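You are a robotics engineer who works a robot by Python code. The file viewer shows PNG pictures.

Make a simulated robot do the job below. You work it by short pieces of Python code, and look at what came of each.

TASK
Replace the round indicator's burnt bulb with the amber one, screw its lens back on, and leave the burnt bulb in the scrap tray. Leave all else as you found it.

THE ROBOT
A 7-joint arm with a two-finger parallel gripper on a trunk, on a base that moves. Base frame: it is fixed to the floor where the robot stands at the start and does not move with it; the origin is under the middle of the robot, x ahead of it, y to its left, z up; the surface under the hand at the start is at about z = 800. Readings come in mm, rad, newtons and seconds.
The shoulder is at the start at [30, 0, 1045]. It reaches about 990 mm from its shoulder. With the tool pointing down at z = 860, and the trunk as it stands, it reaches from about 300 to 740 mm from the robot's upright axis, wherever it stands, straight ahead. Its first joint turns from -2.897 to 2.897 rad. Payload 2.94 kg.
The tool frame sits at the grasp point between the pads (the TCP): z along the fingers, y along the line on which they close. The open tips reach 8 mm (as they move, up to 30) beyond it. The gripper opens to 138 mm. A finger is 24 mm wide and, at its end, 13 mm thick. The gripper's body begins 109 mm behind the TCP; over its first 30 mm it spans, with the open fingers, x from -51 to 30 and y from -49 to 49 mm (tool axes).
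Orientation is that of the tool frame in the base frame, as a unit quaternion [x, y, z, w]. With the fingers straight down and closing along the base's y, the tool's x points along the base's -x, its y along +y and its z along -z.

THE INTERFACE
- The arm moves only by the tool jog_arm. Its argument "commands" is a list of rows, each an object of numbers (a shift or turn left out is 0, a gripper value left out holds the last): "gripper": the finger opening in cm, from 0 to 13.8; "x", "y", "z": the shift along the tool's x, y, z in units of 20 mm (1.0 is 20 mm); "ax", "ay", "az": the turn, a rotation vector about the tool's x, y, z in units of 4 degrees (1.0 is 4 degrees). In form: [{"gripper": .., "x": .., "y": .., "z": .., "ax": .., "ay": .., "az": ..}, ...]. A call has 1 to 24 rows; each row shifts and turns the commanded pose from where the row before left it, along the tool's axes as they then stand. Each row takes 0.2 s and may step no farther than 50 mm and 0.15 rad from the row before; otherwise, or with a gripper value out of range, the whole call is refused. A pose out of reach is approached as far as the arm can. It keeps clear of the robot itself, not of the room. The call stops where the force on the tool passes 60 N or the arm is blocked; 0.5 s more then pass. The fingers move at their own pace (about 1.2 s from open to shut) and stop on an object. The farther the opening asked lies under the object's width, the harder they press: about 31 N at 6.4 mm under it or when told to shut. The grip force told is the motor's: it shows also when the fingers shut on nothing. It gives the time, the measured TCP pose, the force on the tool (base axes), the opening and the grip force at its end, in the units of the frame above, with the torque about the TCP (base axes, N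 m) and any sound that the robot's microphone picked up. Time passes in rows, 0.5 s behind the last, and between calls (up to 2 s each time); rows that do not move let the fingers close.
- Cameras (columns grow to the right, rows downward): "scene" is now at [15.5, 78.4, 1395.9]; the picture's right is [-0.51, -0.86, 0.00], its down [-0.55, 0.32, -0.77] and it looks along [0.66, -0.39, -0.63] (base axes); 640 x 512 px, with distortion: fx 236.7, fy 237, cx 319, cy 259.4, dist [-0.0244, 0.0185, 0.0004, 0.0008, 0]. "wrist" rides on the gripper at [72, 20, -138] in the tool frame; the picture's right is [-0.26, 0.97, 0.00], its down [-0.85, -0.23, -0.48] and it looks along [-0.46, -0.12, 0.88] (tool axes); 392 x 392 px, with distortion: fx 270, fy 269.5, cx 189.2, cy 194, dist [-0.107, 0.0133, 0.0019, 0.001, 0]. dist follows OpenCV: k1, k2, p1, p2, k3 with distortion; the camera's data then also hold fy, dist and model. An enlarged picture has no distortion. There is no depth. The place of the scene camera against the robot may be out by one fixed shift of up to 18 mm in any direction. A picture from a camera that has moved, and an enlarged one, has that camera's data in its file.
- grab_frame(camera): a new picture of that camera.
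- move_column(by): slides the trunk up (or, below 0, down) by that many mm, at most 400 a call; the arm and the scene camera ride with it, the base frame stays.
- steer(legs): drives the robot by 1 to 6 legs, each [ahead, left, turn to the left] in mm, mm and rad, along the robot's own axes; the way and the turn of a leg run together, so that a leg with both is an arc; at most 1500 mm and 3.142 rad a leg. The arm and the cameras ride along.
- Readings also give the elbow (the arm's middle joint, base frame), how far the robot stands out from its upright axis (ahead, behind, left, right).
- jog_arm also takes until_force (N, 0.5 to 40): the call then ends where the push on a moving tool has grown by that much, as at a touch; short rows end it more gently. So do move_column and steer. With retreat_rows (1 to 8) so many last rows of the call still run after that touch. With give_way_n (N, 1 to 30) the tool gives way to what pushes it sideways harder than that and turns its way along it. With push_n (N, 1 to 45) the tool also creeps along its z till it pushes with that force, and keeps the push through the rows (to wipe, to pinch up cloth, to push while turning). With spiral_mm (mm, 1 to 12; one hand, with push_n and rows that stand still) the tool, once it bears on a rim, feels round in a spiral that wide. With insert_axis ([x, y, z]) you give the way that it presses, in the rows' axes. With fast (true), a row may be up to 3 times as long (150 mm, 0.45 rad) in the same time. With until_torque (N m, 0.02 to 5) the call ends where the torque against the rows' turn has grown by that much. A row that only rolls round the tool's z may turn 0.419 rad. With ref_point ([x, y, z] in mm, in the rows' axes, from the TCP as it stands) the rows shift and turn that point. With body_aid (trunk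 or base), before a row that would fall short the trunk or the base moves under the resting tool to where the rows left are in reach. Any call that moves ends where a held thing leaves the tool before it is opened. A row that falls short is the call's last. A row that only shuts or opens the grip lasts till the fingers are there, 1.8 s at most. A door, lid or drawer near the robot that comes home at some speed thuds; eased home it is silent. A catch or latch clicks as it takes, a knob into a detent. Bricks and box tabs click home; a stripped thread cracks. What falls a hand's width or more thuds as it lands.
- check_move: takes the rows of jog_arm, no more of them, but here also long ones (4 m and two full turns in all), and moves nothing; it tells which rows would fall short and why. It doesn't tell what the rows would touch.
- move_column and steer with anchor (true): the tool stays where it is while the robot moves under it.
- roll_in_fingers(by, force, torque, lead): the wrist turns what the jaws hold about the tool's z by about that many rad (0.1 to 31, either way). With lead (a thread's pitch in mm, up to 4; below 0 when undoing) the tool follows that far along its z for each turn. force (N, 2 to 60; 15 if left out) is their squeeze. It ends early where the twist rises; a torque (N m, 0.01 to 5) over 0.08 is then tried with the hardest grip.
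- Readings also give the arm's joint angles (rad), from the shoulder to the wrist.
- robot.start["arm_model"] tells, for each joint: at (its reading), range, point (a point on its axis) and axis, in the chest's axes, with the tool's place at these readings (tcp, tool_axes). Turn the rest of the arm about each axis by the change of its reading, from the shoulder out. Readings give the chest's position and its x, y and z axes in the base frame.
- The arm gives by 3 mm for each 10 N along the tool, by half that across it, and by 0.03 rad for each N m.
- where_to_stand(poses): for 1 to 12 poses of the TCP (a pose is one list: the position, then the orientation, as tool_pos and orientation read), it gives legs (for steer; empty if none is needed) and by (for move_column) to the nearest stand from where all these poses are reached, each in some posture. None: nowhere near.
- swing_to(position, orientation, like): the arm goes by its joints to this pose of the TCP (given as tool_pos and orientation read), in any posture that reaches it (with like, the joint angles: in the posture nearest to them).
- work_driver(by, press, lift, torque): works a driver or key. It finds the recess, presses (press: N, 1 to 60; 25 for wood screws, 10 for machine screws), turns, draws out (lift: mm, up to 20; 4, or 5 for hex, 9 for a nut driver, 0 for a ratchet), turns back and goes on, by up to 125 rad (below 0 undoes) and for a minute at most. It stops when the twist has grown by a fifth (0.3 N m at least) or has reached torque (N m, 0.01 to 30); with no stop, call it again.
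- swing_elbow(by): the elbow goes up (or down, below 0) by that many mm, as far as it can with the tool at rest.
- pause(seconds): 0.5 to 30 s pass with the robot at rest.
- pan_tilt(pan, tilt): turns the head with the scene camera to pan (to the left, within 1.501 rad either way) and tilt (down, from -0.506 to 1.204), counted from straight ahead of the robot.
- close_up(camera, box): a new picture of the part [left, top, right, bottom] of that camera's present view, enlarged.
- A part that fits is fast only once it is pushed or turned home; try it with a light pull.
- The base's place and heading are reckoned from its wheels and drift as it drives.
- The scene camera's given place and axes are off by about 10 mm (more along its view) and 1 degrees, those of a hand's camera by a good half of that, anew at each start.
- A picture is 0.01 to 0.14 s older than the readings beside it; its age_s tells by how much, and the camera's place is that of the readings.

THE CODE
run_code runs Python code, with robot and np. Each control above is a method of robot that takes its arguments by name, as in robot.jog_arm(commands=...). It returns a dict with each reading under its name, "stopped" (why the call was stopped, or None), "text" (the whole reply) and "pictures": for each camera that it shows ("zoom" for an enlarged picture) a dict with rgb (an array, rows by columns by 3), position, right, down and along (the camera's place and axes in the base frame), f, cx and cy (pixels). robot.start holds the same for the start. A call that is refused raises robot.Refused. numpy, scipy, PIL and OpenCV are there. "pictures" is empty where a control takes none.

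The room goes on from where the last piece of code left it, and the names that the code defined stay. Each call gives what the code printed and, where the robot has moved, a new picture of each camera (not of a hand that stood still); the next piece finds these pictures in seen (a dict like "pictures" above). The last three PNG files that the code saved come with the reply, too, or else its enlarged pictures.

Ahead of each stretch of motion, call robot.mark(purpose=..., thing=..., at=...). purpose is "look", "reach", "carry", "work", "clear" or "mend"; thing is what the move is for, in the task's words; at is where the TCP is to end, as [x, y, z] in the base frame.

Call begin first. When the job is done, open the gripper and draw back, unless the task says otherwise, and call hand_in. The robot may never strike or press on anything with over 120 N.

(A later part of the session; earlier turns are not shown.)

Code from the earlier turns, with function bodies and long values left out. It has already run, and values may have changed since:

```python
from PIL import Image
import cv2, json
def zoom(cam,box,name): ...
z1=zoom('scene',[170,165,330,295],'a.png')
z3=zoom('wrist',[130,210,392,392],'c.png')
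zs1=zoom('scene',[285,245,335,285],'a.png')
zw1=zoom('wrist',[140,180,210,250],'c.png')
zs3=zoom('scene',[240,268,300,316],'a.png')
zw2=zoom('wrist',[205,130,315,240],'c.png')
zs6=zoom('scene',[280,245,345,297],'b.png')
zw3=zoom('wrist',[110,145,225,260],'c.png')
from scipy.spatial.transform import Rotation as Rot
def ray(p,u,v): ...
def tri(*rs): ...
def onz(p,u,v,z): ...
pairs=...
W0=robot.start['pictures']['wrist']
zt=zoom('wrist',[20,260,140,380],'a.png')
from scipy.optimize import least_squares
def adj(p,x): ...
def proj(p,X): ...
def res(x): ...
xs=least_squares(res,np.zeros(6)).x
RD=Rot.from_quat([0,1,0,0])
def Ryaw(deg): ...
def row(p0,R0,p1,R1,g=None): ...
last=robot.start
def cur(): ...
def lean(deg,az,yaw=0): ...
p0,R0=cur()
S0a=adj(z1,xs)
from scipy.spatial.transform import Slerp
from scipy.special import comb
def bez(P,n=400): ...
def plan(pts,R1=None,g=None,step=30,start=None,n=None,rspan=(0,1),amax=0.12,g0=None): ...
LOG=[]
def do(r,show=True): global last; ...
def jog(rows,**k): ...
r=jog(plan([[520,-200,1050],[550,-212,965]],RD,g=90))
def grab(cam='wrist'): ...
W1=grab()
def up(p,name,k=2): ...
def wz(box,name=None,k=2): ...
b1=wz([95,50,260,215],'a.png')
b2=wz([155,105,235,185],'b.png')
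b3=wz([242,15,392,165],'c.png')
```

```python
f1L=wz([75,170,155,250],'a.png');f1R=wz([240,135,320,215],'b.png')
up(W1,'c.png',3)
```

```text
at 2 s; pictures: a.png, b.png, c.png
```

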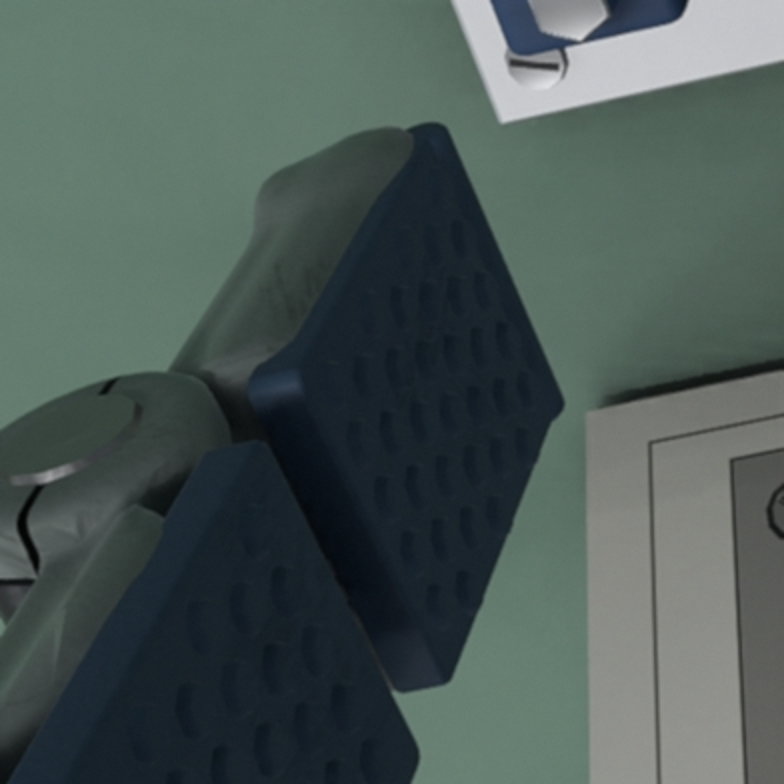

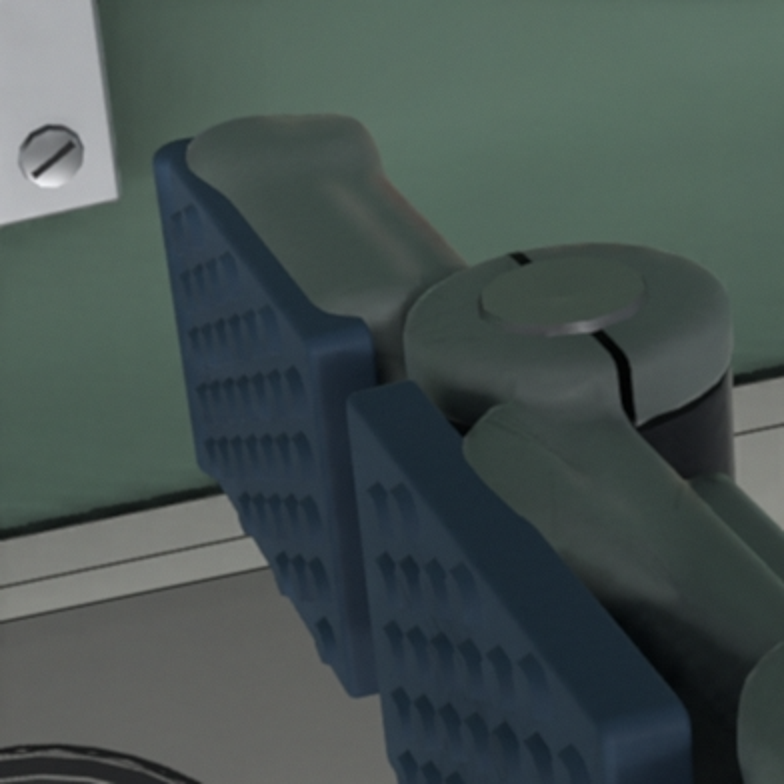

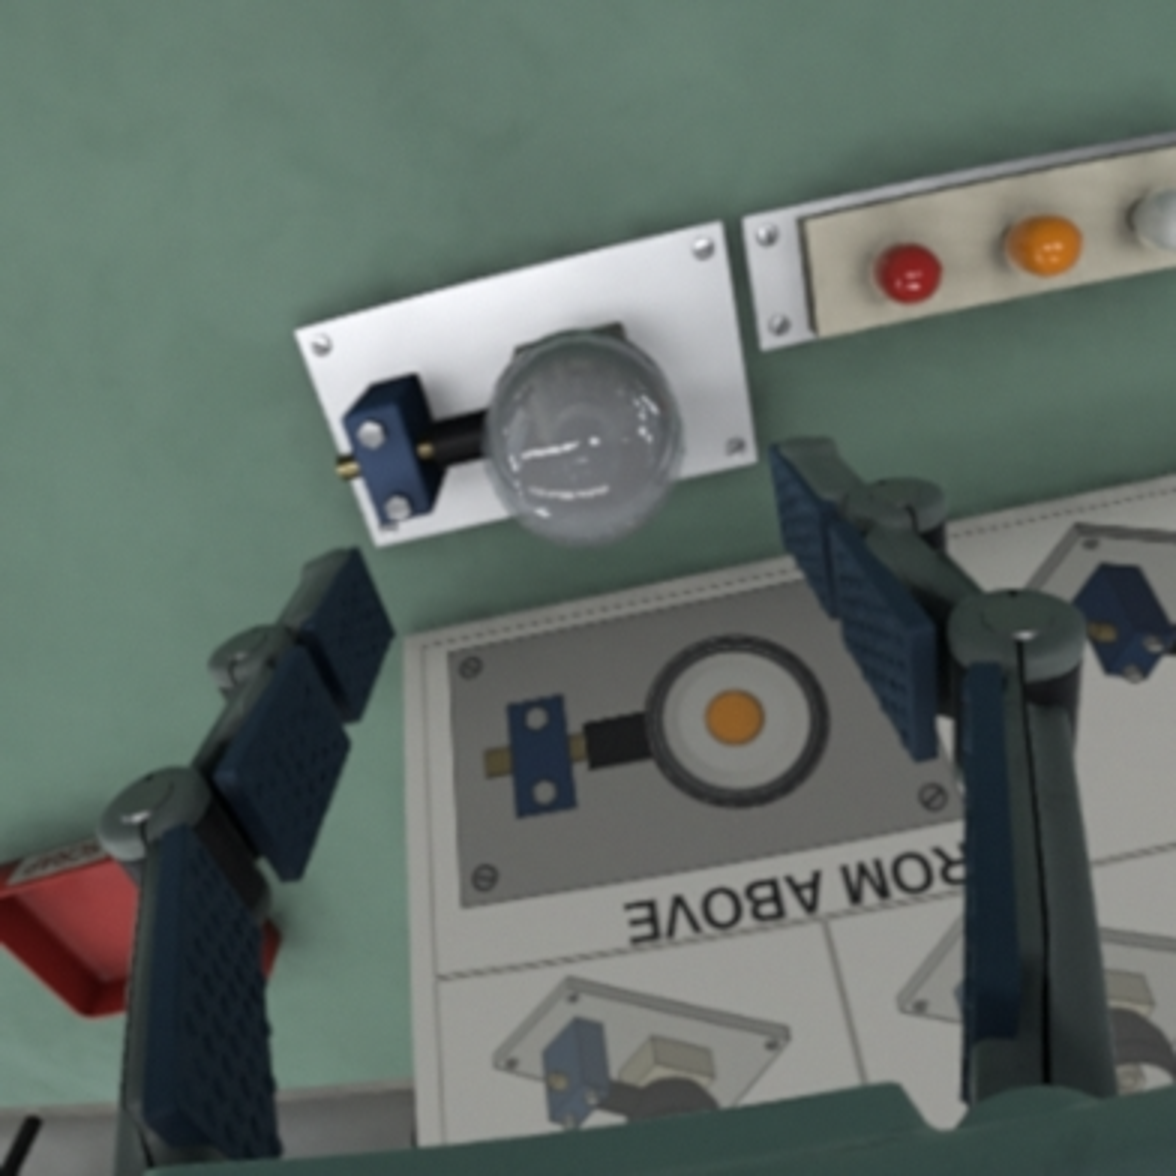

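```python
def U(u,v,k=2): return ((u+.5)/k-.5,(v+.5)/k-.5)
OBS=[]  # (name,pic,u,v,sigma px)
for k,(a,b) in pairs.items():
    if k=='dome':continue
    s=2.5 if k in('amber','red') else 0.8
    OBS+= [(k,*a,s),(k,*b,s)]
def add(p,d,k=2,s=0.6):
    for n,uv in d.items(): OBS.append((n,p,*U(*uv,k),2.0 if n in('amber','red') else s))
add(b1,{'s_nl':(659,170),'s_fl':(705,484),'s_nr':(68,321),'bolt_near':(149,461),'bolt_far':(191,575),'r2':(760,146),'c_nr':(27,298),'c_nl':(687,127),'c_fl':(738,503),'c_fr':(160,633)})
add(b3,{'r2':(68.5,379),'r1':(84,521),'amber':(514,377),'red':(287,433)})
add(zw3,{'c_nr':(25,154),'c_nl':(330,88.5),'c_fl':(363,240.5)},1,0.8)
add(zs6,{'c_nr':(563,269),'c_nl':(186,423),'c_fl':(76,267)},1,0.8)
add(f1L,{'c_fr':(502,123)},2,1);add(f1R,{'c_fl':(118,198),'s_fl':(52,158)},2,1)
FOBS=[] # pic,gap,sy,sx,back,u,v,sigma
def addf(p,gap,sy,d,k=2,s=1.5):
    for (sx,back),uv in d.items(): FOBS.append((p,gap,sy,sx,back,*U(*uv,k),s))
addf(f1L,90.1,-1,{(1,0):(445,123),(-1,0):(567,406),(1,1):(300,378),(-1,1):(450,686)})
addf(f1R,90.1,1,{(1,0):(152,150),(-1,0):(197,468),(1,1):(311,352),(-1,1):(350,699)})
addf(W0,138.4,-1,{(1,0):(234,609),(-1,0):(281,698),(-1,1):(223,800)},3,0.7)
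addf(W0,138.4,1,{(1,0):(914,447),(-1,0):(920,553),(1,1):(1004,513),(-1,1):(1000,635)},3,0.7)
def hadj(p,h,dp=np.zeros(6)):
    Rt=Rot.from_quat(p['q'])
    return adj(p,np.r_[Rt.apply(h[:3])+dp[:3],Rt.apply(h[3:6])+dp[3:]])
def key(p): return tuple(np.round(np.r_[p['tcp'],p['q']],3))
def BA(verbose=True,extra=None):
    global H,XS,PT,DP,ZT
    names=sorted({o[0] for o in OBS});gaps=sorted({f[1] for f in FOBS});ks=sorted({key(o[1]) for o in OBS if 'tcp' in o[1]})
    P0=[]
    for n in names:
        rs=[ray(o[1] if 'tcp' in o[1] else adj(o[1],xs),o[2],o[3]) for o in OBS if o[0]==n]
        if len({tuple(r[0]) for r in rs})>1:P0.append(tri(*rs)[0])
        else:o,d=rs[0];P0.append(o+d*(808-o[2])/d[2])
    def un(x):
        i=15;zt_=dict(zip(gaps,x[i:i+len(gaps)]));i+=len(gaps)
        dp=dict(zip(ks,x[i:i+6*len(ks)].reshape(-1,6)));i+=6*len(ks)
        return x[:6],x[6:12],x[12],x[13],x[14],zt_,dp,dict(zip(names,x[i:].reshape(-1,3)))
    def f(x):
        h,s,w,L,dg,zt_,dp,P=un(x);r=[];cache={}
        for n,p,u,v,sg in OBS:
            if id(p) not in cache: cache[id(p)]=hadj(p,h,dp[key(p)]) if 'tcp' in p else adj(p,s)
            r+=list((proj(cache[id(p)],P[n])-(u,v))/sg)
        for p,gap,sy,sx,back,u,v,sg in FOBS:
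            X=p['tcp']+Rot.from_quat(p['q']).apply([sx*w,sy*(gap/2+dg),zt_[gap]-back*L])
            r+=list((proj(hadj(p,h),X)-(u,v))/sg)
        r+=list(h[:3]/4)+list(h[3:]/0.008)+list(s[:3]/15)+list(s[3:]/0.017)+[(w-12)/1,(dg-0.3)/0.5,(zt_[138.4]-8)/1]
        for d in dp.values(): r+=list(d[:3]/0.4)+list(d[3:]/0.0015)
        for a in('c_nr','c_fr','c_fl'): r.append((P[a][2]-P['c_nl'][2])/0.2)
        for a in('s_nr','s_fl'): r.append((P[a][2]-P['s_nl'][2])/0.2)
        if extra: r+=extra(P)
        return np.array(r)
    x0=np.r_[np.zeros(6),xs,12,30,0,np.full(len(gaps),20),np.zeros(6*len(ks)),np.ravel(P0)]
    s=least_squares(f,x0,x_scale='jac');H,XS,w,L,dg,ZT,DP,PT=un(s.x)
    sd=np.sqrt(np.diag(np.linalg.pinv(s.jac.T@s.jac)));sdP=un(sd)[-1]
    if verbose:
        print('rms',np.sqrt(np.mean(s.fun**2)),'max',np.abs(s.fun).max(),'H',H[:3],np.degrees(H[3:]),'sd',sd[:3],np.degrees(sd[3:6]),'w,L,dg',w,L,dg,ZT)
        for n in names: print(n,PT[n],sdP[n])
    return s
s=BA()
def cam(p): return hadj(p,H,DP.get(key(p),np.zeros(6))) if 'tcp' in p else adj(p,XS)
```

```text
rms 1.1010261940175003 max 4.314278927463874 H [-1.86 -3.66  6.45] [-0.48  0.58 -0.72] sd [0.6  0.46 1.29] [0.14 0.19 0.1 ] w,L,dg 10.993656710395339 32.326908086583614 -1.8322200645413913 {90.1: np.float64(19.81265771789298), 138.4: np.float64(7.578295487685553)}
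amber [531.93 -53.79 833.06] [1.29 1.02 2.24]
bolt_far [ 561.57 -274.78  851.  ] [1.18 0.94 2.1 ]
bolt_near [ 535.69 -274.4   850.57] [1.04 0.89 2.04]
c_fl [ 594.65 -150.41  802.38] [1.39 0.78 2.12]
c_fr [ 591.64 -303.8   802.37] [1.4  1.15 2.12]
c_nl [ 505.99 -148.79  802.37] [1.07 0.7  2.11]
c_nr [ 503.06 -302.96  802.32] [1.07 1.03 2.12]
r1 [ 546.06 -133.95  799.98] [1.21 0.75 2.16]
r2 [ 514.18 -133.19  799.78] [1.1  0.72 2.12]
red [531.13 -98.71 832.98] [1.29 0.9  2.3 ]
s_fl [ 586.97 -157.71  803.72] [1.35 0.76 2.11]
s_nl [ 512.93 -156.38  803.74] [1.08 0.7  2.11]
s_nr [ 510.31 -295.25  803.72] [1.08 1.   2.11]
at 2 s; pictures: none, as the robot has not moved
```

```python
n=2*len(OBS);print(np.round(s.fun[:n],1));print(np.round(s.fun[n:n+2*len(FOBS)],1).reshape(-1,2).T);print(np.round(s.fun[n+2*len(FOBS):],1))
for hh in (np.zeros(6),H):
  print(hh)
  for p,gap,sy,sx,back,u,v,sg in FOBS:
    o,d=ray(hadj(p,hh),u,v);Rt=Rot.from_quat(p['q']);o=Rt.inv().apply(o-p['tcp']);d=Rt.inv().apply(d)
    print(gap,sy,sx,back,o+d*(sx*11-o[0])/d[0])
for p in (W0,W1):
    Rt=Rot.from_quat(p['q']);print(p['q'].tolist(),Rt.inv().apply(p['position']-p['tcp']),[Rt.inv().apply(p[k]).round(4).tolist() for k in('right','down','along')])
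```

```text
[-0.5  0.  -0.2  1.3  0.2  0.3  0.1 -0.2  0.4 -0.2 -0.2  0.5  0.1  0.   0.2  0.1  0.1 -0.1 -0.8 -0.  -0.  -0.2  0.2 -0.5  0.4 -0.2  0.5 -0.7 -0.3 -0.3  0.5
 -0.  -0.3 -0.2  0.3  0.2  0.   0.4  0.3 -0.1  0.5 -0.3  0.6 -0.  -0.  -0.   0.   0.4 -0.  -0.9 -0.2  0.3 -0.1  0.5 -0.2  0.2  0.1 -0.  -0.2  0.1 -0.6 -0.3
 -0.6 -0.4 -0.6  1.3 -0.4 -0.4  1.2  0.4 -0.5 -0.  -0.5  0.2  0.7  0.3  0.2 -0.1 -0.1 -0.3 -0.6 -0.7]
[[-2.5 -4.3  1.3  0.6  2.2  2.1 -2.2 -0.7  2.7  1.2  3.7  1.2  1.6 -2.3  0. ]
 [ 0.1 -1.7 -0.3  1.7 -0.3 -3.6 -1.4  2.1  0.3 -1.   0.3  0.7 -0.1  2.3  2.1]]
[-0.5 -0.9  1.6 -1.   1.3 -1.6 -0.2  0.2 -0.4 -0.   1.2 -0.8 -1.  -4.3 -0.4  1.1 -0.1  1.5 -0.8 -2.9  1.  -1.1  0.1 -1.5  0.   1.5 -0.7 -0.3 -0.   0.  -0.1
 -0.1]
[0. 0. 0. 0. 0. 0.]
90.1 -1 1 0 [ 11.   -42.08  14.75]
90.1 -1 -1 0 [-11.   -41.48  12.92]
90.1 -1 1 1 [ 11.   -42.99 -17.23]
90.1 -1 -1 1 [-11.   -42.91 -17.64]
90.1 1 1 0 [11.   44.47 13.09]
90.1 1 -1 0 [-11.    43.87  11.55]
90.1 1 1 1 [ 11.    45.44 -19.35]
90.1 1 -1 1 [-11.    45.25 -18.53]
138.4 -1 1 0 [ 11.   -69.54   4.32]
138.4 -1 -1 0 [-11.   -67.93   1.56]
138.4 -1 -1 1 [-11.   -69.47 -29.7 ]
138.4 1 1 0 [11.   68.84  1.47]
138.4 1 -1 0 [-11.    68.14   0.66]
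138.4 1 1 1 [ 11.    70.75 -30.06]
138.4 1 -1 1 [-11.    69.72 -30.28]
[-1.86 -3.66  6.45 -0.01  0.01 -0.01]
90.1 -1 1 0 [ 11.   -42.64  19.53]
90.1 -1 -1 0 [-11.   -42.08  18.67]
90.1 -1 1 1 [ 11.   -43.46 -12.53]
90.1 -1 -1 1 [-11.   -43.49 -11.95]
90.1 1 1 0 [11.   42.81 19.9 ]
90.1 1 -1 0 [-11.    42.47  18.55]
90.1 1 1 1 [ 11.    43.37 -13.18]
90.1 1 -1 1 [-11.    43.5  -11.96]
138.4 -1 1 0 [ 11.   -69.08   8.59]
138.4 -1 -1 0 [-11.   -67.81   7.  ]
138.4 -1 -1 1 [-11.   -69.23 -24.11]
138.4 1 1 0 [11.   67.26  8.53]
138.4 1 -1 0 [-11.    66.78   7.81]
138.4 1 1 1 [ 11.    68.65 -23.64]
138.4 1 -1 1 [-11.    67.93 -23.59]
[0.0, 1.0, 0.0, 0.0] [  73.2   20.1 -138.9] [[-0.2629, 0.9649, 0.0016], [-0.849, -0.2305, -0.4754], [-0.4583, -0.1264, 0.8797]]
[0.0, 1.0, 0.0, -0.001] [  71.28   19.6  -138.56] [[-0.2613, 0.9653, -0.0026], [-0.8484, -0.231, -0.4762], [-0.4603, -0.1223, 0.8793]]
at 2 s; pictures: none, as the robot has not moved
```

```python
def camR(p): return Rot.from_matrix(np.stack([p['right'],p['down'],p['along']],1))
POSES={key(W0):W0,key(W1):W1}
def mount():
    global MP,MR
    MP=np.mean([Rot.from_quat(p['q']).inv().apply(p['position']-p['tcp']) for p in POSES.values()],0)
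    MR=Rot.concatenate([Rot.from_quat(p['q']).inv()*camR(p) for p in POSES.values()]).mean()
mount()
def toolpose(p):
    Ra=Rot.from_quat(p['q']);Rb=camR(p)*MR.inv()
    R=Rot.concatenate([Ra,Rb]).mean([0.6,0.4])
    return 0.6*p['tcp']+0.4*(p['position']-R.apply(MP)),R
def setcam(p,t,R,h):
    q=dict(p);q['position']=t+R.apply(MP+h[:3]);M=(R*Rot.from_rotvec(h[3:6])*MR).as_matrix()
    q['right'],q['down'],q['along']=M.T;return q
def tcam(p,h=None): return setcam(p,np.zeros(3),Rot.identity(),H if h is None else h)
def hadj(p,h,dp=np.zeros(6),tp=None):
    t,R=tp or toolpose(p);return setcam(p,t+dp[:3],Rot.from_rotvec(dp[3:])*R,h)
def BA(verbose=True,extra=None):
    global H,XS,PT,DP,ZT
    for o in OBS:
        if 'tcp' in o[1]: POSES[key(o[1])]=o[1]
    mount();TP={k:toolpose(p) for k,p in POSES.items()}
    names=sorted({o[0] for o in OBS});gaps=sorted({f[1] for f in FOBS});ks=sorted({key(o[1]) for o in OBS if 'tcp' in o[1]})
    P0=[]
    for n in names:
        if n in PT:P0.append(PT[n]);continue
        rs=[ray(cam(o[1]),o[2],o[3]) for o in OBS if o[0]==n]
        if len({tuple(np.round(r[0])) for r in rs})>1:P0.append(tri(*rs)[0])
        else:o,d=rs[0];P0.append(o+d*(808-o[2])/d[2])
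    def un(x):
        i=15;zt_=dict(zip(gaps,x[i:i+2*len(gaps)].reshape(-1,2)));i+=2*len(gaps)
        dp=dict(zip(ks,x[i:i+6*len(ks)].reshape(-1,6)));i+=6*len(ks)
        return x[:6],x[6:12],x[12],x[13],x[14],zt_,dp,dict(zip(names,x[i:].reshape(-1,3)))
    def f(x):
        h,s,w,L,toe,zt_,dp,P=un(x);r=[];cache={}
        for n,p,u,v,sg in OBS:
            if id(p) not in cache: cache[id(p)]=hadj(p,h,dp[key(p)],TP[key(p)]) if 'tcp' in p else adj(p,s)
            r+=list((proj(cache[id(p)],P[n])-(u,v))/sg)
        cache={}
        for p,gap,sy,sx,back,u,v,sg in FOBS:
            if id(p) not in cache: cache[id(p)]=tcam(p,h)
            X=np.array([sx*w,sy*(gap/2+zt_[gap][1]+back*toe),zt_[gap][0]-back*L])
            r+=list((proj(cache[id(p)],X)-(u,v))/sg)
        r+=list(h[:3]/4)+list(h[3:]/0.008)+list(s[:3]/15)+list(s[3:]/0.017)+[(w-12)/1,toe/1,(zt_[138.4][0]-8)/1.5]+[z[1]/1.2 for z in zt_.values()]
        for d in dp.values(): r+=list(d[:3]/0.5)+list(d[3:]/0.002)
        for a in('c_nr','c_fr','c_fl'): r.append((P[a][2]-P['c_nl'][2])/0.2)
        for a in('s_nr','s_fl'): r.append((P[a][2]-P['s_nl'][2])/0.2)
        if extra: r+=extra(P,h)
        return np.array(r)
    x0=np.r_[H,XS,11,32,0,np.tile([20,0],len(gaps)),np.zeros(6*len(ks)),np.ravel(P0)]
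    s=least_squares(f,x0,x_scale='jac');H,XS,w,L,dg,ZT,DP,PT=un(s.x)
    sd=np.sqrt(np.diag(np.linalg.pinv(s.jac.T@s.jac)));sdP=un(sd)[-1]
    if verbose:
        print('rms',np.sqrt(np.mean(s.fun**2)),'max',np.abs(s.fun).max(),'H',H[:3],np.degrees(H[3:]),'sd',sd[:3],np.degrees(sd[3:6]),'w,L,toe',w,L,dg,ZT)
        for n in names: print(n,PT[n],sdP[n])
    return s
s=BA()
# dome: surface of revolution, silhouettes
dome_pts=[(zs1,[(183,215),(183,180),(190,140),(215,103),(250,85),(290,79),(330,84),(370,106),(395,145),(402,185),(403,220)],1),
(zw1,[(95,250),(101,290),(125,330),(160,353),(200,361),(245,353),(285,324),(305,285),(313,240)],1),
(b2,[(59,430),(72,520),(120,620),(200,700),(300,750),(400,759),(500,737),(600,673),(670,585),(705,490),(712,400)],2)]
def prof(R,z0,hh,e=2.0):
    a=np.linspace(0,np.pi/2,40);return np.r_[np.full(20,R),R*np.cos(a)**(2/e)],np.r_[np.linspace(850,z0,20),z0+hh*np.sin(a)**(2/e)]
def sil(c,rz,o,d):
    r,z=rz;P=o+d*((z-o[2])/d[2])[:,None];return np.min(np.hypot(P[:,0]-c[0],P[:,1]-c[1])-r)*abs(d[2])
rays=[ray(cam(p),*U(*uv,k)) for p,l,k in dome_pts for uv in l]
sd_=least_squares(lambda x:[sil(x[:2],prof(*x[2:]),*r) for r in rays],[550,-210,28,870,25,2]);print(sd_.x,sd_.fun)
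for nm,uv in {'lens lower rim':(296,314),'band top':(296,293)}.items():
    o,d=ray(cam(zs1),*uv);t=np.linspace(500,900,4001);P=o+t[:,None]*d;i=np.argmax(np.hypot(*(P[:,:2]-sd_.x[:2]).T)<sd_.x[2]);print(nm,P[i])
```

```text
rms 0.49097519730410427 max 1.8163309754741779 H [ 3.52 -1.47  3.36] [-0.12 -0.41 -0.54] sd [1.09 0.56 2.11] [0.15 0.22 0.1 ] w,L,toe 11.700960927692758 32.1383371561856 1.4031201341867543 {90.1: array([22.72, -0.21]), 138.4: array([7.5 , 0.46])}
amber [531.61 -54.36 838.85] [1.56 1.07 2.89]
bolt_far [ 559.91 -274.2   858.2 ] [1.46 0.98 2.79]
bolt_near [ 534.   -273.63  857.78] [1.34 0.93 2.75]
c_fl [ 594.62 -150.76  808.49] [1.66 0.8  2.81]
c_fr [ 591.42 -304.32  808.47] [1.66 1.2  2.81]
c_nl [ 505.81 -149.01  808.47] [1.36 0.73 2.81]
c_nr [ 502.54 -302.65  808.44] [1.36 1.08 2.81]
r1 [ 545.97 -134.29  806.  ] [1.5  0.78 2.84]
r2 [ 514.16 -133.52  805.6 ] [1.39 0.76 2.81]
red [530.53 -99.09 839.16] [1.56 0.93 2.95]
s_fl [ 586.82 -158.02  809.91] [1.62 0.78 2.81]
s_nl [ 512.67 -156.56  809.91] [1.37 0.73 2.81]
s_nr [ 509.76 -294.97  809.91] [1.37 1.05 2.81]
[ 548.59 -209.36   29.45  831.47   64.97    6.38] [-0.15 -0.13 -0.07  0.12 -0.05 -0.23 -0.18 -0.19 -0.    0.04  0.01 -0.27 -0.23  0.07  0.3   0.34  0.27  0.02 -0.23  0.09  0.22  0.18 -0.01 -0.11  0.13 -0.04
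 -0.12 -0.29 -0.12  0.12  0.32]
lens lower rim [ 522.66 -195.51  857.06]
band top [ 522.58 -195.65  864.46]
at 2 s; pictures: none, as the robot has not moved
```

```python
def true_pose(p):
    t,R=toolpose(p);dp=DP.get(key(p),np.zeros(6));return t+dp[:3],Rot.from_rotvec(dp[3:])*R
print(true_pose(W0)[0],true_pose(W1)[0],np.degrees((true_pose(W1)[1]*RD.inv()).as_rotvec()))
robot.mark(purpose='reach',thing="the round indicator's lens",at=[548.8,-209.4,892])
r=jog(plan([[548.8,-209.4,930],[548.8,-209.4,892]],RD,g=74,step=20,start=(true_pose(W1)[0],RD)))
W2=grab();up(W2,'a.png',3)
```

```text
[ 405.12 -151.88 1068.6 ] [ 548.08 -213.32  964.7 ] [ 0.04  0.11 -0.06]
t: 3.7
tool_pos: [552.0, -209.1, 892.5]
orientation: [0.0, 1.0, 0.0, -0.001]
contact_force: [-0.3, 0.2, 0.1]
wrist_torque: [0.02, -0.03, 0.01]
finger_gap: 74.1
grasp_force: 0.0
joint angles: [0.363, 0.641, -0.024, 1.463, 0.017, 1.04, -0.393]
elbow: [257.0, -87.5, 1312.8]
joints allow a turn about the tool's z of: [4.014, -3.316]
robot x, y, heading: [1.5, 1.6, 0.0]
chest position: [-0.1, -0.4, 1044.4]
at 4 s; pictures: scene, wrist, a.png
```

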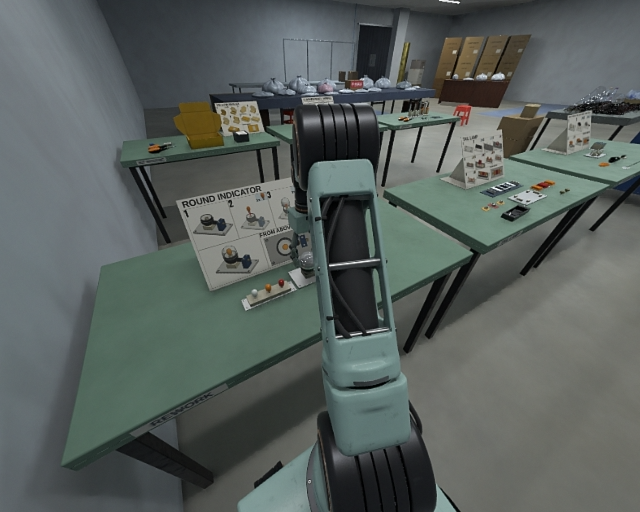

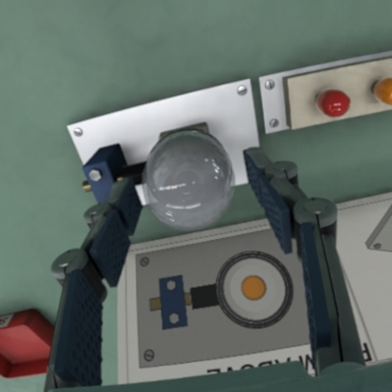

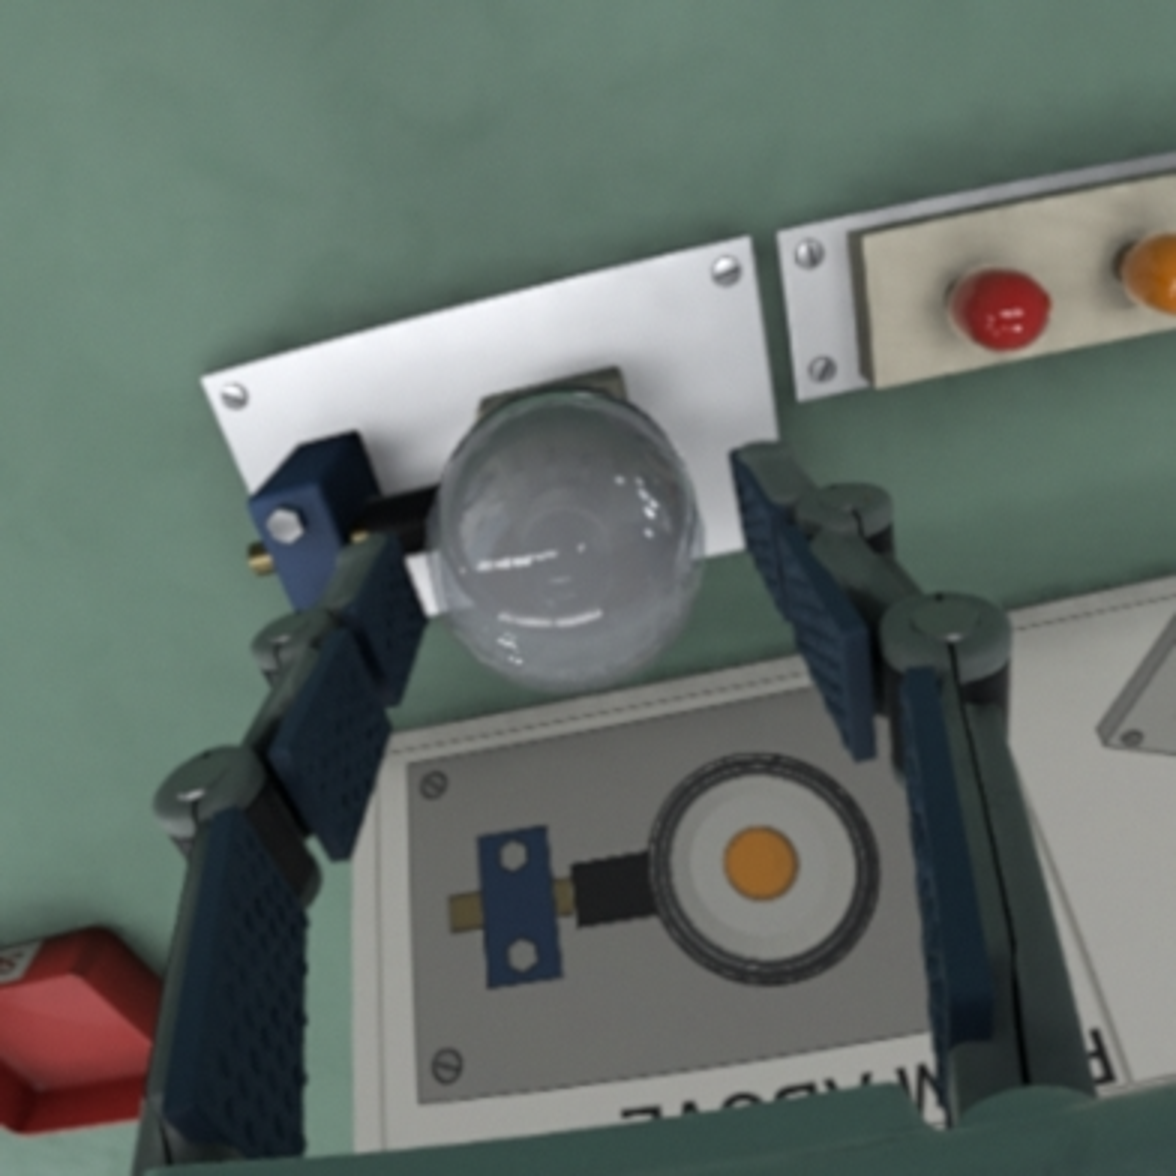

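```python
print(toolpose(W2)[0])
c1=wz([55,60,295,300],'a.png',3);f2L=wz([90,165,170,245],'b.png');f2R=wz([228,135,308,215],'c.png')
```

```text
[ 551.51 -208.61  892.7 ]
at 4 s; pictures: a.png, b.png, c.png
```

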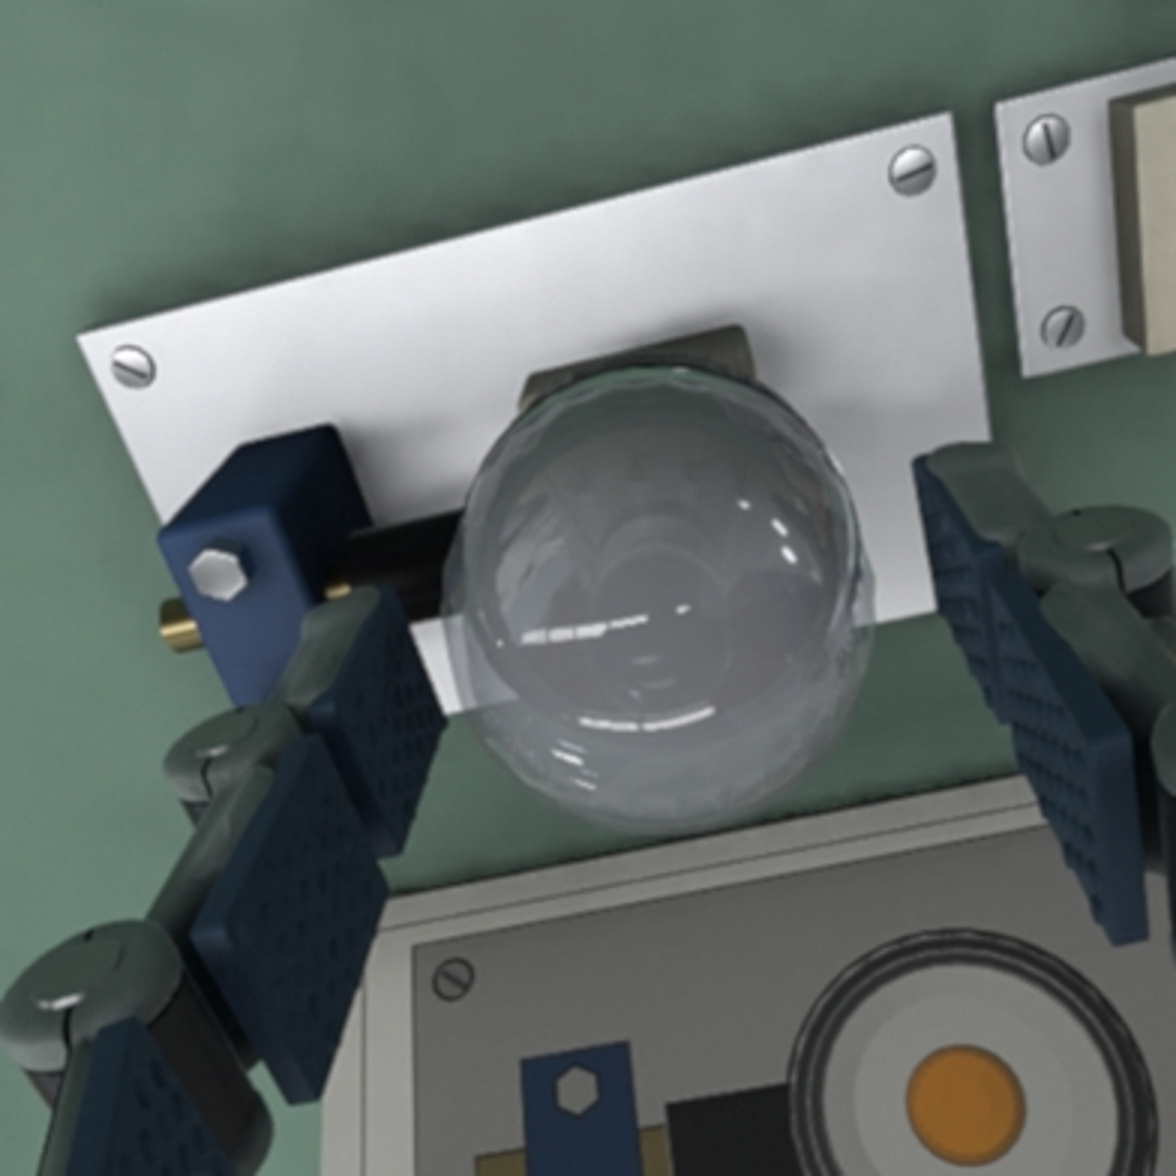

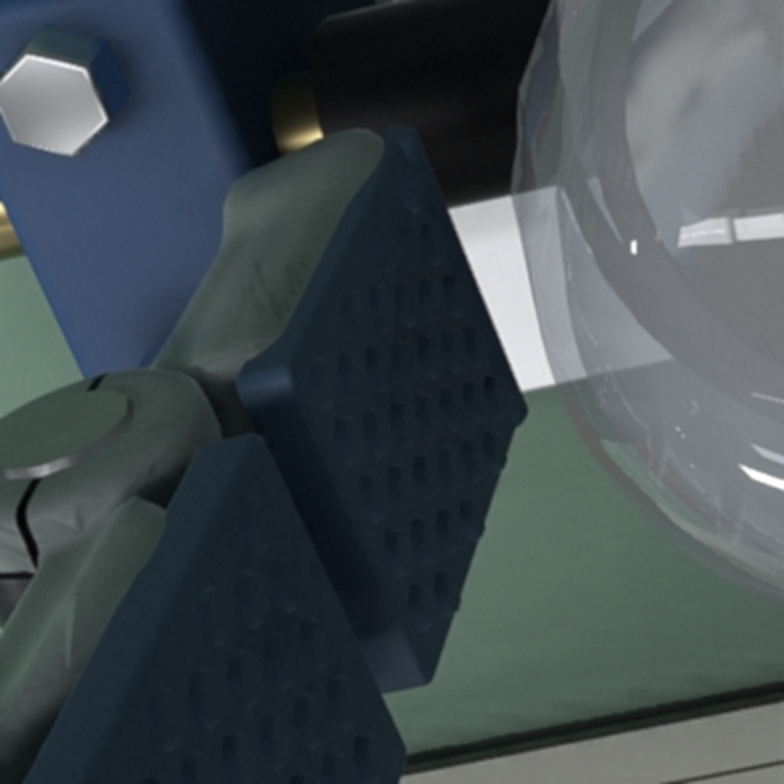

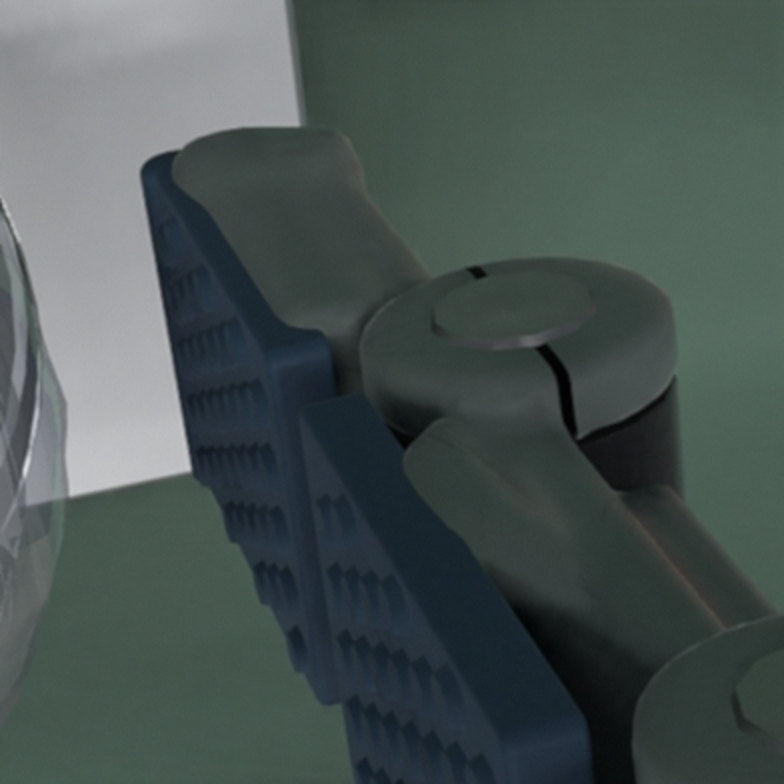

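```python
add(c1,{'s_nl':(912,170),'s_nr':(133,367),'bolt_near':(218,573),'r2':(1046,139),'r1':(1062,327),'c_nr':(76,336),'c_nl':(951,111)},3,0.5)
add(f2L,{'bolt_near':(52,105)},2,1)
addf(f2L,74.1,-1,{(1,0):(415,126),(-1,0):(529,412),(1,1):(291,373),(-1,1):(430,685)})
addf(f2R,74.1,1,{(1,0):(140,163),(-1,0):(193,478),(1,1):(269,363),(-1,1):(320,707)})
s=BA()
dome_pts.append((c1,[(441,590),(448,660),(480,735),(540,795),(600,825),(660,835),(730,822),(800,773),(850,700),(873,630),(875,590)],3))
def fitdome():
    rays=[ray(cam(p),*U(*uv,k)) for p,l,k in dome_pts for uv in l]
    sd_=least_squares(lambda x:[sil(x[:2],prof(*x[2:]),*r) for r in rays],[549,-210,29,840,55,5]);print(sd_.x,sd_.x[3]+sd_.x[4],sd_.fun);return sd_.x
DM=fitdome();print(true_pose(W2)[0])
```

```text
rms 0.5321240011958102 max 1.7173046960222489 H [ 3.4  -1.83  3.51] [-0.08 -0.5  -0.59] sd [0.99 0.45 2.03] [0.12 0.17 0.08] w,L,toe 11.727048528977615 32.0668025220467 1.4176301342113733 {74.1: array([25.33, -0.12]), 90.1: array([22.66, -0.17]), 138.4: array([7.48, 0.54])}
amber [532.22 -54.23 837.84] [1.33 0.88 2.56]
bolt_far [ 560.91 -274.72  857.31] [1.2  0.73 2.43]
bolt_near [ 535.18 -274.28  856.65] [1.08 0.69 2.37]
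c_fl [ 595.59 -150.86  807.53] [1.28 0.58 2.39]
c_fr [ 592.63 -304.96  807.52] [1.28 0.85 2.39]
c_nl [ 506.38 -149.14  807.52] [1.09 0.53 2.38]
c_nr [ 503.34 -303.28  807.49] [1.09 0.77 2.38]
r1 [ 546.84 -134.46  804.8 ] [1.17 0.57 2.41]
r2 [ 514.92 -133.7   804.41] [1.11 0.55 2.39]
red [531.2  -99.09 838.17] [1.34 0.77 2.63]
s_fl [ 587.83 -158.15  808.84] [1.25 0.57 2.39]
s_nl [ 513.37 -156.79  808.84] [1.09 0.52 2.38]
s_nr [ 510.66 -295.57  808.84] [1.09 0.75 2.38]
[ 549.77 -209.79   29.89  834.13   62.59    5.17] 896.7181746426077 [-0.32 -0.19  0.04  0.21 -0.1  -0.33 -0.19 -0.03  0.12 -0.02 -0.17 -0.31 -0.1   0.2   0.37  0.4   0.38  0.19 -0.14 -0.04  0.14  0.18  0.03 -0.08  0.15 -0.
 -0.05 -0.16  0.05  0.27  0.41  0.32 -0.14 -0.38 -0.4   0.01  0.33  0.17 -0.72 -0.8   0.04  0.35]
[ 551.46 -208.8   892.81]
at 4 s; pictures: none, as the robot has not moved
```

```python
CMD=np.array([550.72,-208.08,892.3])
tgt=CMD+[-1.5,-0.9,0]
robot.mark(purpose='reach',thing="the round indicator's lens",at=[549.7,-209.7,892])
r=jog([row(CMD,RD,tgt,RD,66),dict(gripper=5.6)]);CMD=tgt
```

```text
t: 4.5
tool_pos: [549.6, -209.0, 892.4]
orientation: [0.0, 1.0, 0.0, -0.001]
contact_force: [0.1, -0.7, -0.4]
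wrist_torque: [-0.02, -0.02, 0.02]
finger_gap: 58.9
grasp_force: 12.0
joint angles: [0.365, 0.637, -0.026, 1.47, 0.017, 1.037, -0.394]
elbow: [256.9, -88.8, 1315.7]
joints allow a turn about the tool's z of: [4.014, -3.316]
robot x, y, heading: [1.5, 1.6, 0.0]
chest position: [-0.2, -0.4, 1044.4]
at 5 s; pictures: scene, wrist
```

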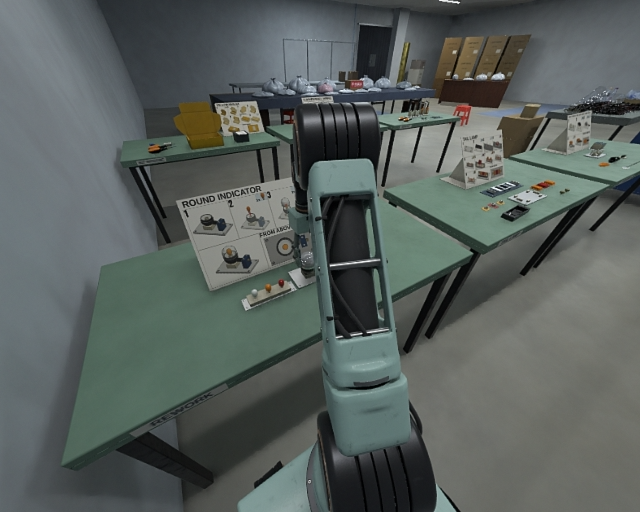

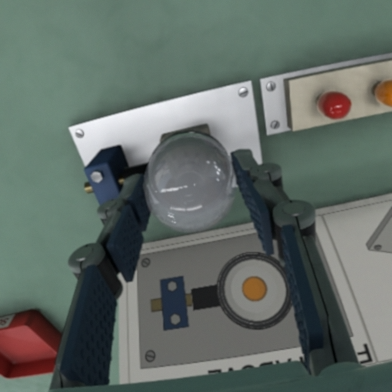

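```python
W3=grab();d1=wz([130,115,250,235]);sc3=zoom('scene',[285,245,335,285],'a.png')
robot.mark(purpose='work',thing="the round indicator's lens",at=[549.7,-209.5,897])
r=do(robot.roll_in_fingers(by=-18,force=22,torque=1.0,lead=-2))
```

```text
t: 35.4
tool_pos: [549.7, -208.7, 902.1]
orientation: [0.997, -0.08, 0.002, 0.002]
contact_force: [0.2, -0.5, 0.4]
wrist_torque: [-0.02, -0.01, -0.01]
finger_gap: 58.9
grasp_force: 30.2
joint angles: [0.852, 0.735, 0.728, 1.47, -0.52, 1.127, -3.011]
elbow: [219.5, -182.4, 1294.5]
robot x, y, heading: [1.5, 1.6, 0.0]
chest position: [-0.8, -1.3, 1046.6]
fingers rolled: -15.533
strokes: 6
stopped: it has come off its thread and is still held
at 35 s; pictures: scene, wrist, a.png
```

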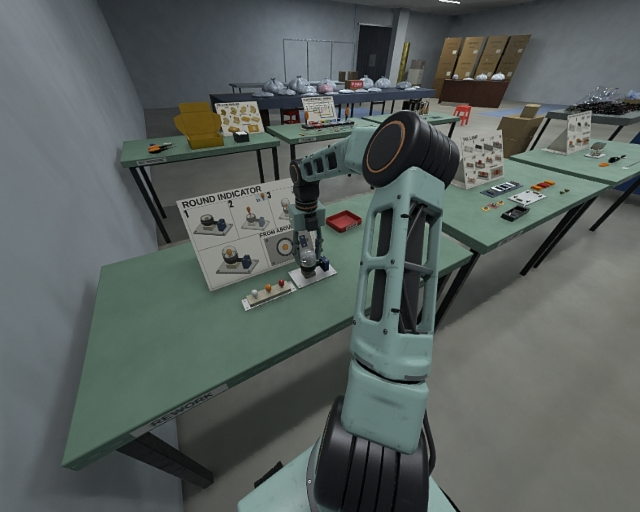

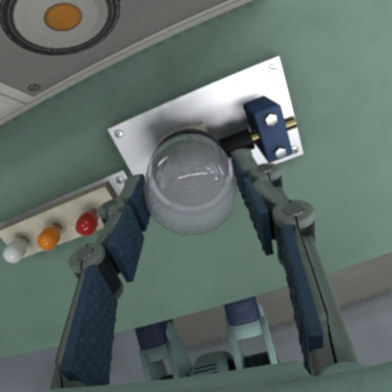

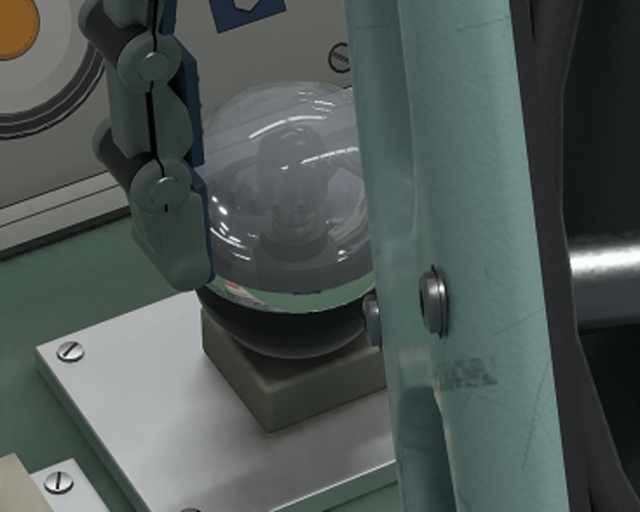

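```python
W4=grab();e1=wz([95,40,315,260],'a.png',3);sc4=zoom('scene',[280,240,345,292],'b.png');e2=wz([0,160,135,295],'c.png');e3=wz([130,115,250,235])
print(sc4['position'],sc4['along'],zs1['position'],zs1['along'])
sct=zoom('scene',[315,197,375,245],'d.png');import os;os.remove('d.png')
```

```text
[  15.5   78.4 1396.9] [ 0.66 -0.39 -0.63] [  15.5   78.4 1395.9] [ 0.66 -0.39 -0.63]
at 35 s; pictures: a.png, b.png, c.png
```

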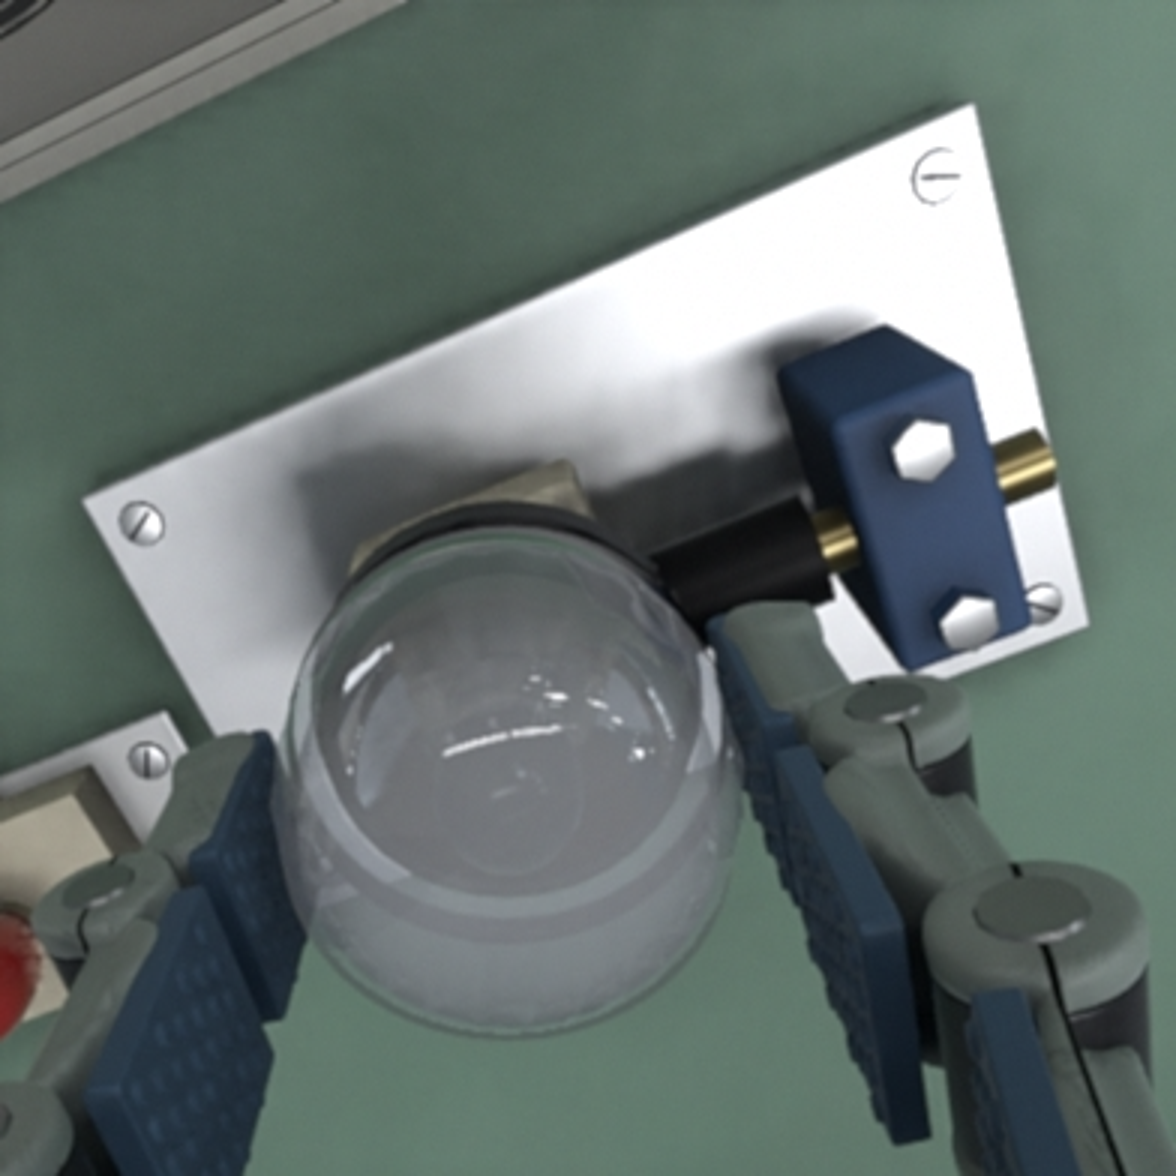

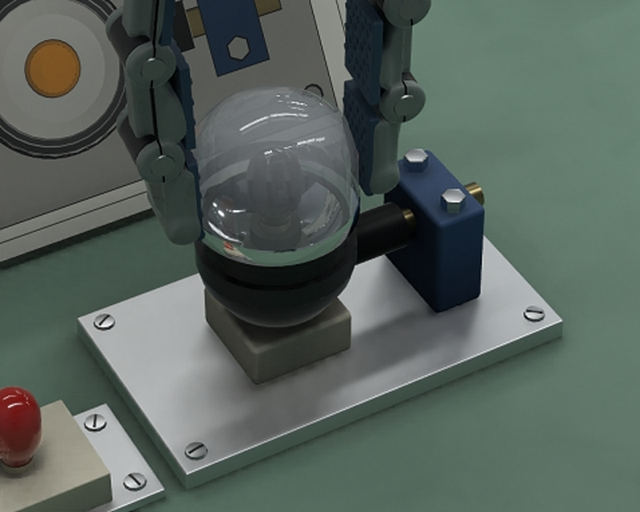

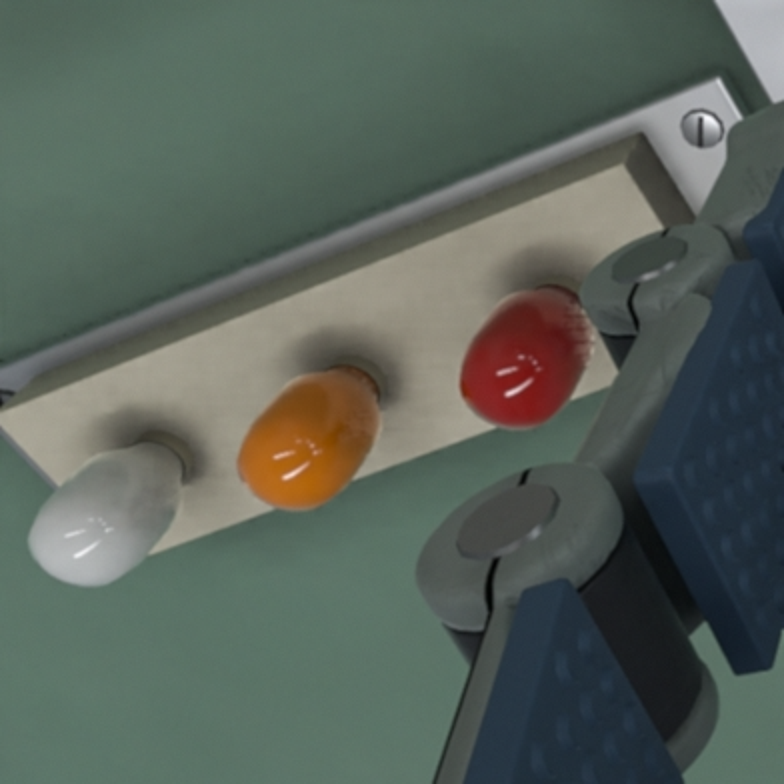

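```python
add(e1,{'c_fl':(81,499),'c_fr':(974,102),'c_nr':(1089,625),'s_fl':(142,523),'s_nr':(1042,603),'bolt_far':(923,450),'bolt_near':(970,622),'r1':(148,760)},3,0.5)
add(e2,{'r1':(702,129)},2,0.7)
OBS[:]=[o for o in OBS if o[0] not in('amber','red')]
s=BA()
DM=fitdome();t4,R4=true_pose(W4);print(t4,np.degrees((R4*RD.inv()).as_rotvec()),R4.apply([0,0,1000]))
# lens in tool frame
pts=[(272,790),(285,880),(330,960),(410,1017),(510,1038),(610,1018),(690,950),(735,860),(744,770)]
rays=[ray(cam(e1),*U(*uv,3)) for uv in pts]+[ray(cam(sc4),*uv) for uv in [(215,111),(245,91),(280,86),(315,93),(340,112),(358,160),(360,195)]]
q=least_squares(lambda x:[sil(x[:2],(prof(*DM[2:])[0],prof(*DM[2:])[1]+x[2]),*r) for r in rays],[549,-210,10]);print(q.x,q.fun)
# amber bulb outline
def amber_contour(p,n=40):
    hsv=cv2.cvtColor(p['rgb'],cv2.COLOR_RGB2HSV);m=((hsv[...,0]>8)&(hsv[...,0]<24)&(hsv[...,1]>105)).astype(np.uint8)
    c=max(cv2.findContours(m,cv2.RETR_EXTERNAL,cv2.CHAIN_APPROX_NONE)[0],key=cv2.contourArea)[:,0];return c[::max(1,len(c)//n)]
def bprof(z0,R,Lg,zm,e1_,e2_,rn):
    a=np.linspace(0,1,30);b=np.linspace(0,np.pi/2,40)
    return np.r_[R-(R-rn)*(1-a)**e1_,R*np.cos(b)**(2/e2_)],np.r_[z0+a*zm,z0+zm+(Lg-zm)*np.sin(b)**(2/e2_)]
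AM=[zs3,zw2,b3,e2]
def fitamber():
    rays=[ray(cam(p),*uv) for p in AM for uv in amber_contour(p)]
    q=least_squares(lambda x:[sil(x[:2],bprof(*x[2:]),*r) for r in rays],[532,-54,823,9.5,28,17,2,2.2,5],loss='soft_l1',f_scale=0.3);print(q.x,np.std(q.fun));return q.x
AB=fitamber()
up(sct,'a.png',1)
```

```text
rms 0.5758405465109114 max 1.7926466527680038 H [ 3.62 -1.54  2.59] [-0.11 -0.37 -0.58] sd [0.65 0.32 1.59] [0.08 0.13 0.07] w,L,toe 11.774047025717852 32.376898124346006 1.3845689753829762 {74.1: array([25.65,  0.1 ]), 90.1: array([22.96,  0.08]), 138.4: array([7.63, 0.89])}
bolt_far [ 560.62 -274.33  857.12] [0.38 0.44 1.61]
bolt_near [ 534.63 -273.91  856.87] [0.35 0.42 1.6 ]
c_fl [ 594.6  -150.33  808.18] [0.44 0.41 1.68]
c_fr [ 591.63 -304.39  808.2 ] [0.45 0.54 1.69]
c_nl [ 505.55 -148.63  808.17] [0.38 0.39 1.67]
c_nr [ 502.48 -302.68  808.16] [0.4  0.52 1.68]
r1 [ 546.18 -133.9   805.  ] [0.37 0.42 1.69]
r2 [ 514.13 -133.17  804.83] [0.39 0.42 1.71]
s_fl [ 587.02 -157.7   809.07] [0.42 0.39 1.68]
s_nl [ 512.66 -156.27  809.04] [0.38 0.38 1.67]
s_nr [ 510.07 -295.37  808.97] [0.39 0.49 1.67]
[ 549.32 -209.37   29.81  841.98   55.06    4.83] 897.045411044347 [-0.32 -0.21  0.01  0.2  -0.12 -0.36 -0.21 -0.05  0.08 -0.04 -0.11 -0.31 -0.11  0.2   0.36  0.38  0.36  0.15 -0.19 -0.04  0.14  0.16  0.   -0.1   0.14 -0.01
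 -0.05 -0.17  0.05  0.27  0.43  0.33 -0.13 -0.36 -0.35  0.07  0.39  0.23 -0.67 -0.79  0.06  0.37]
[ 549.43 -208.96  902.26] [ -0.39   0.32 170.83] [   4.25   -4.05 -999.98]
[ 548.94 -209.     11.22] [ 0.43  0.28  0.24  0.   -0.05  0.12 -0.48 -0.32  0.17 -1.11 -0.25  0.16  0.61  0.42  0.09  0.05]
[531.85 -53.6  818.94   8.95  29.46  17.88   1.62   3.76   2.9 ] 0.27357413549542925
at 35 s; pictures: a.png
```

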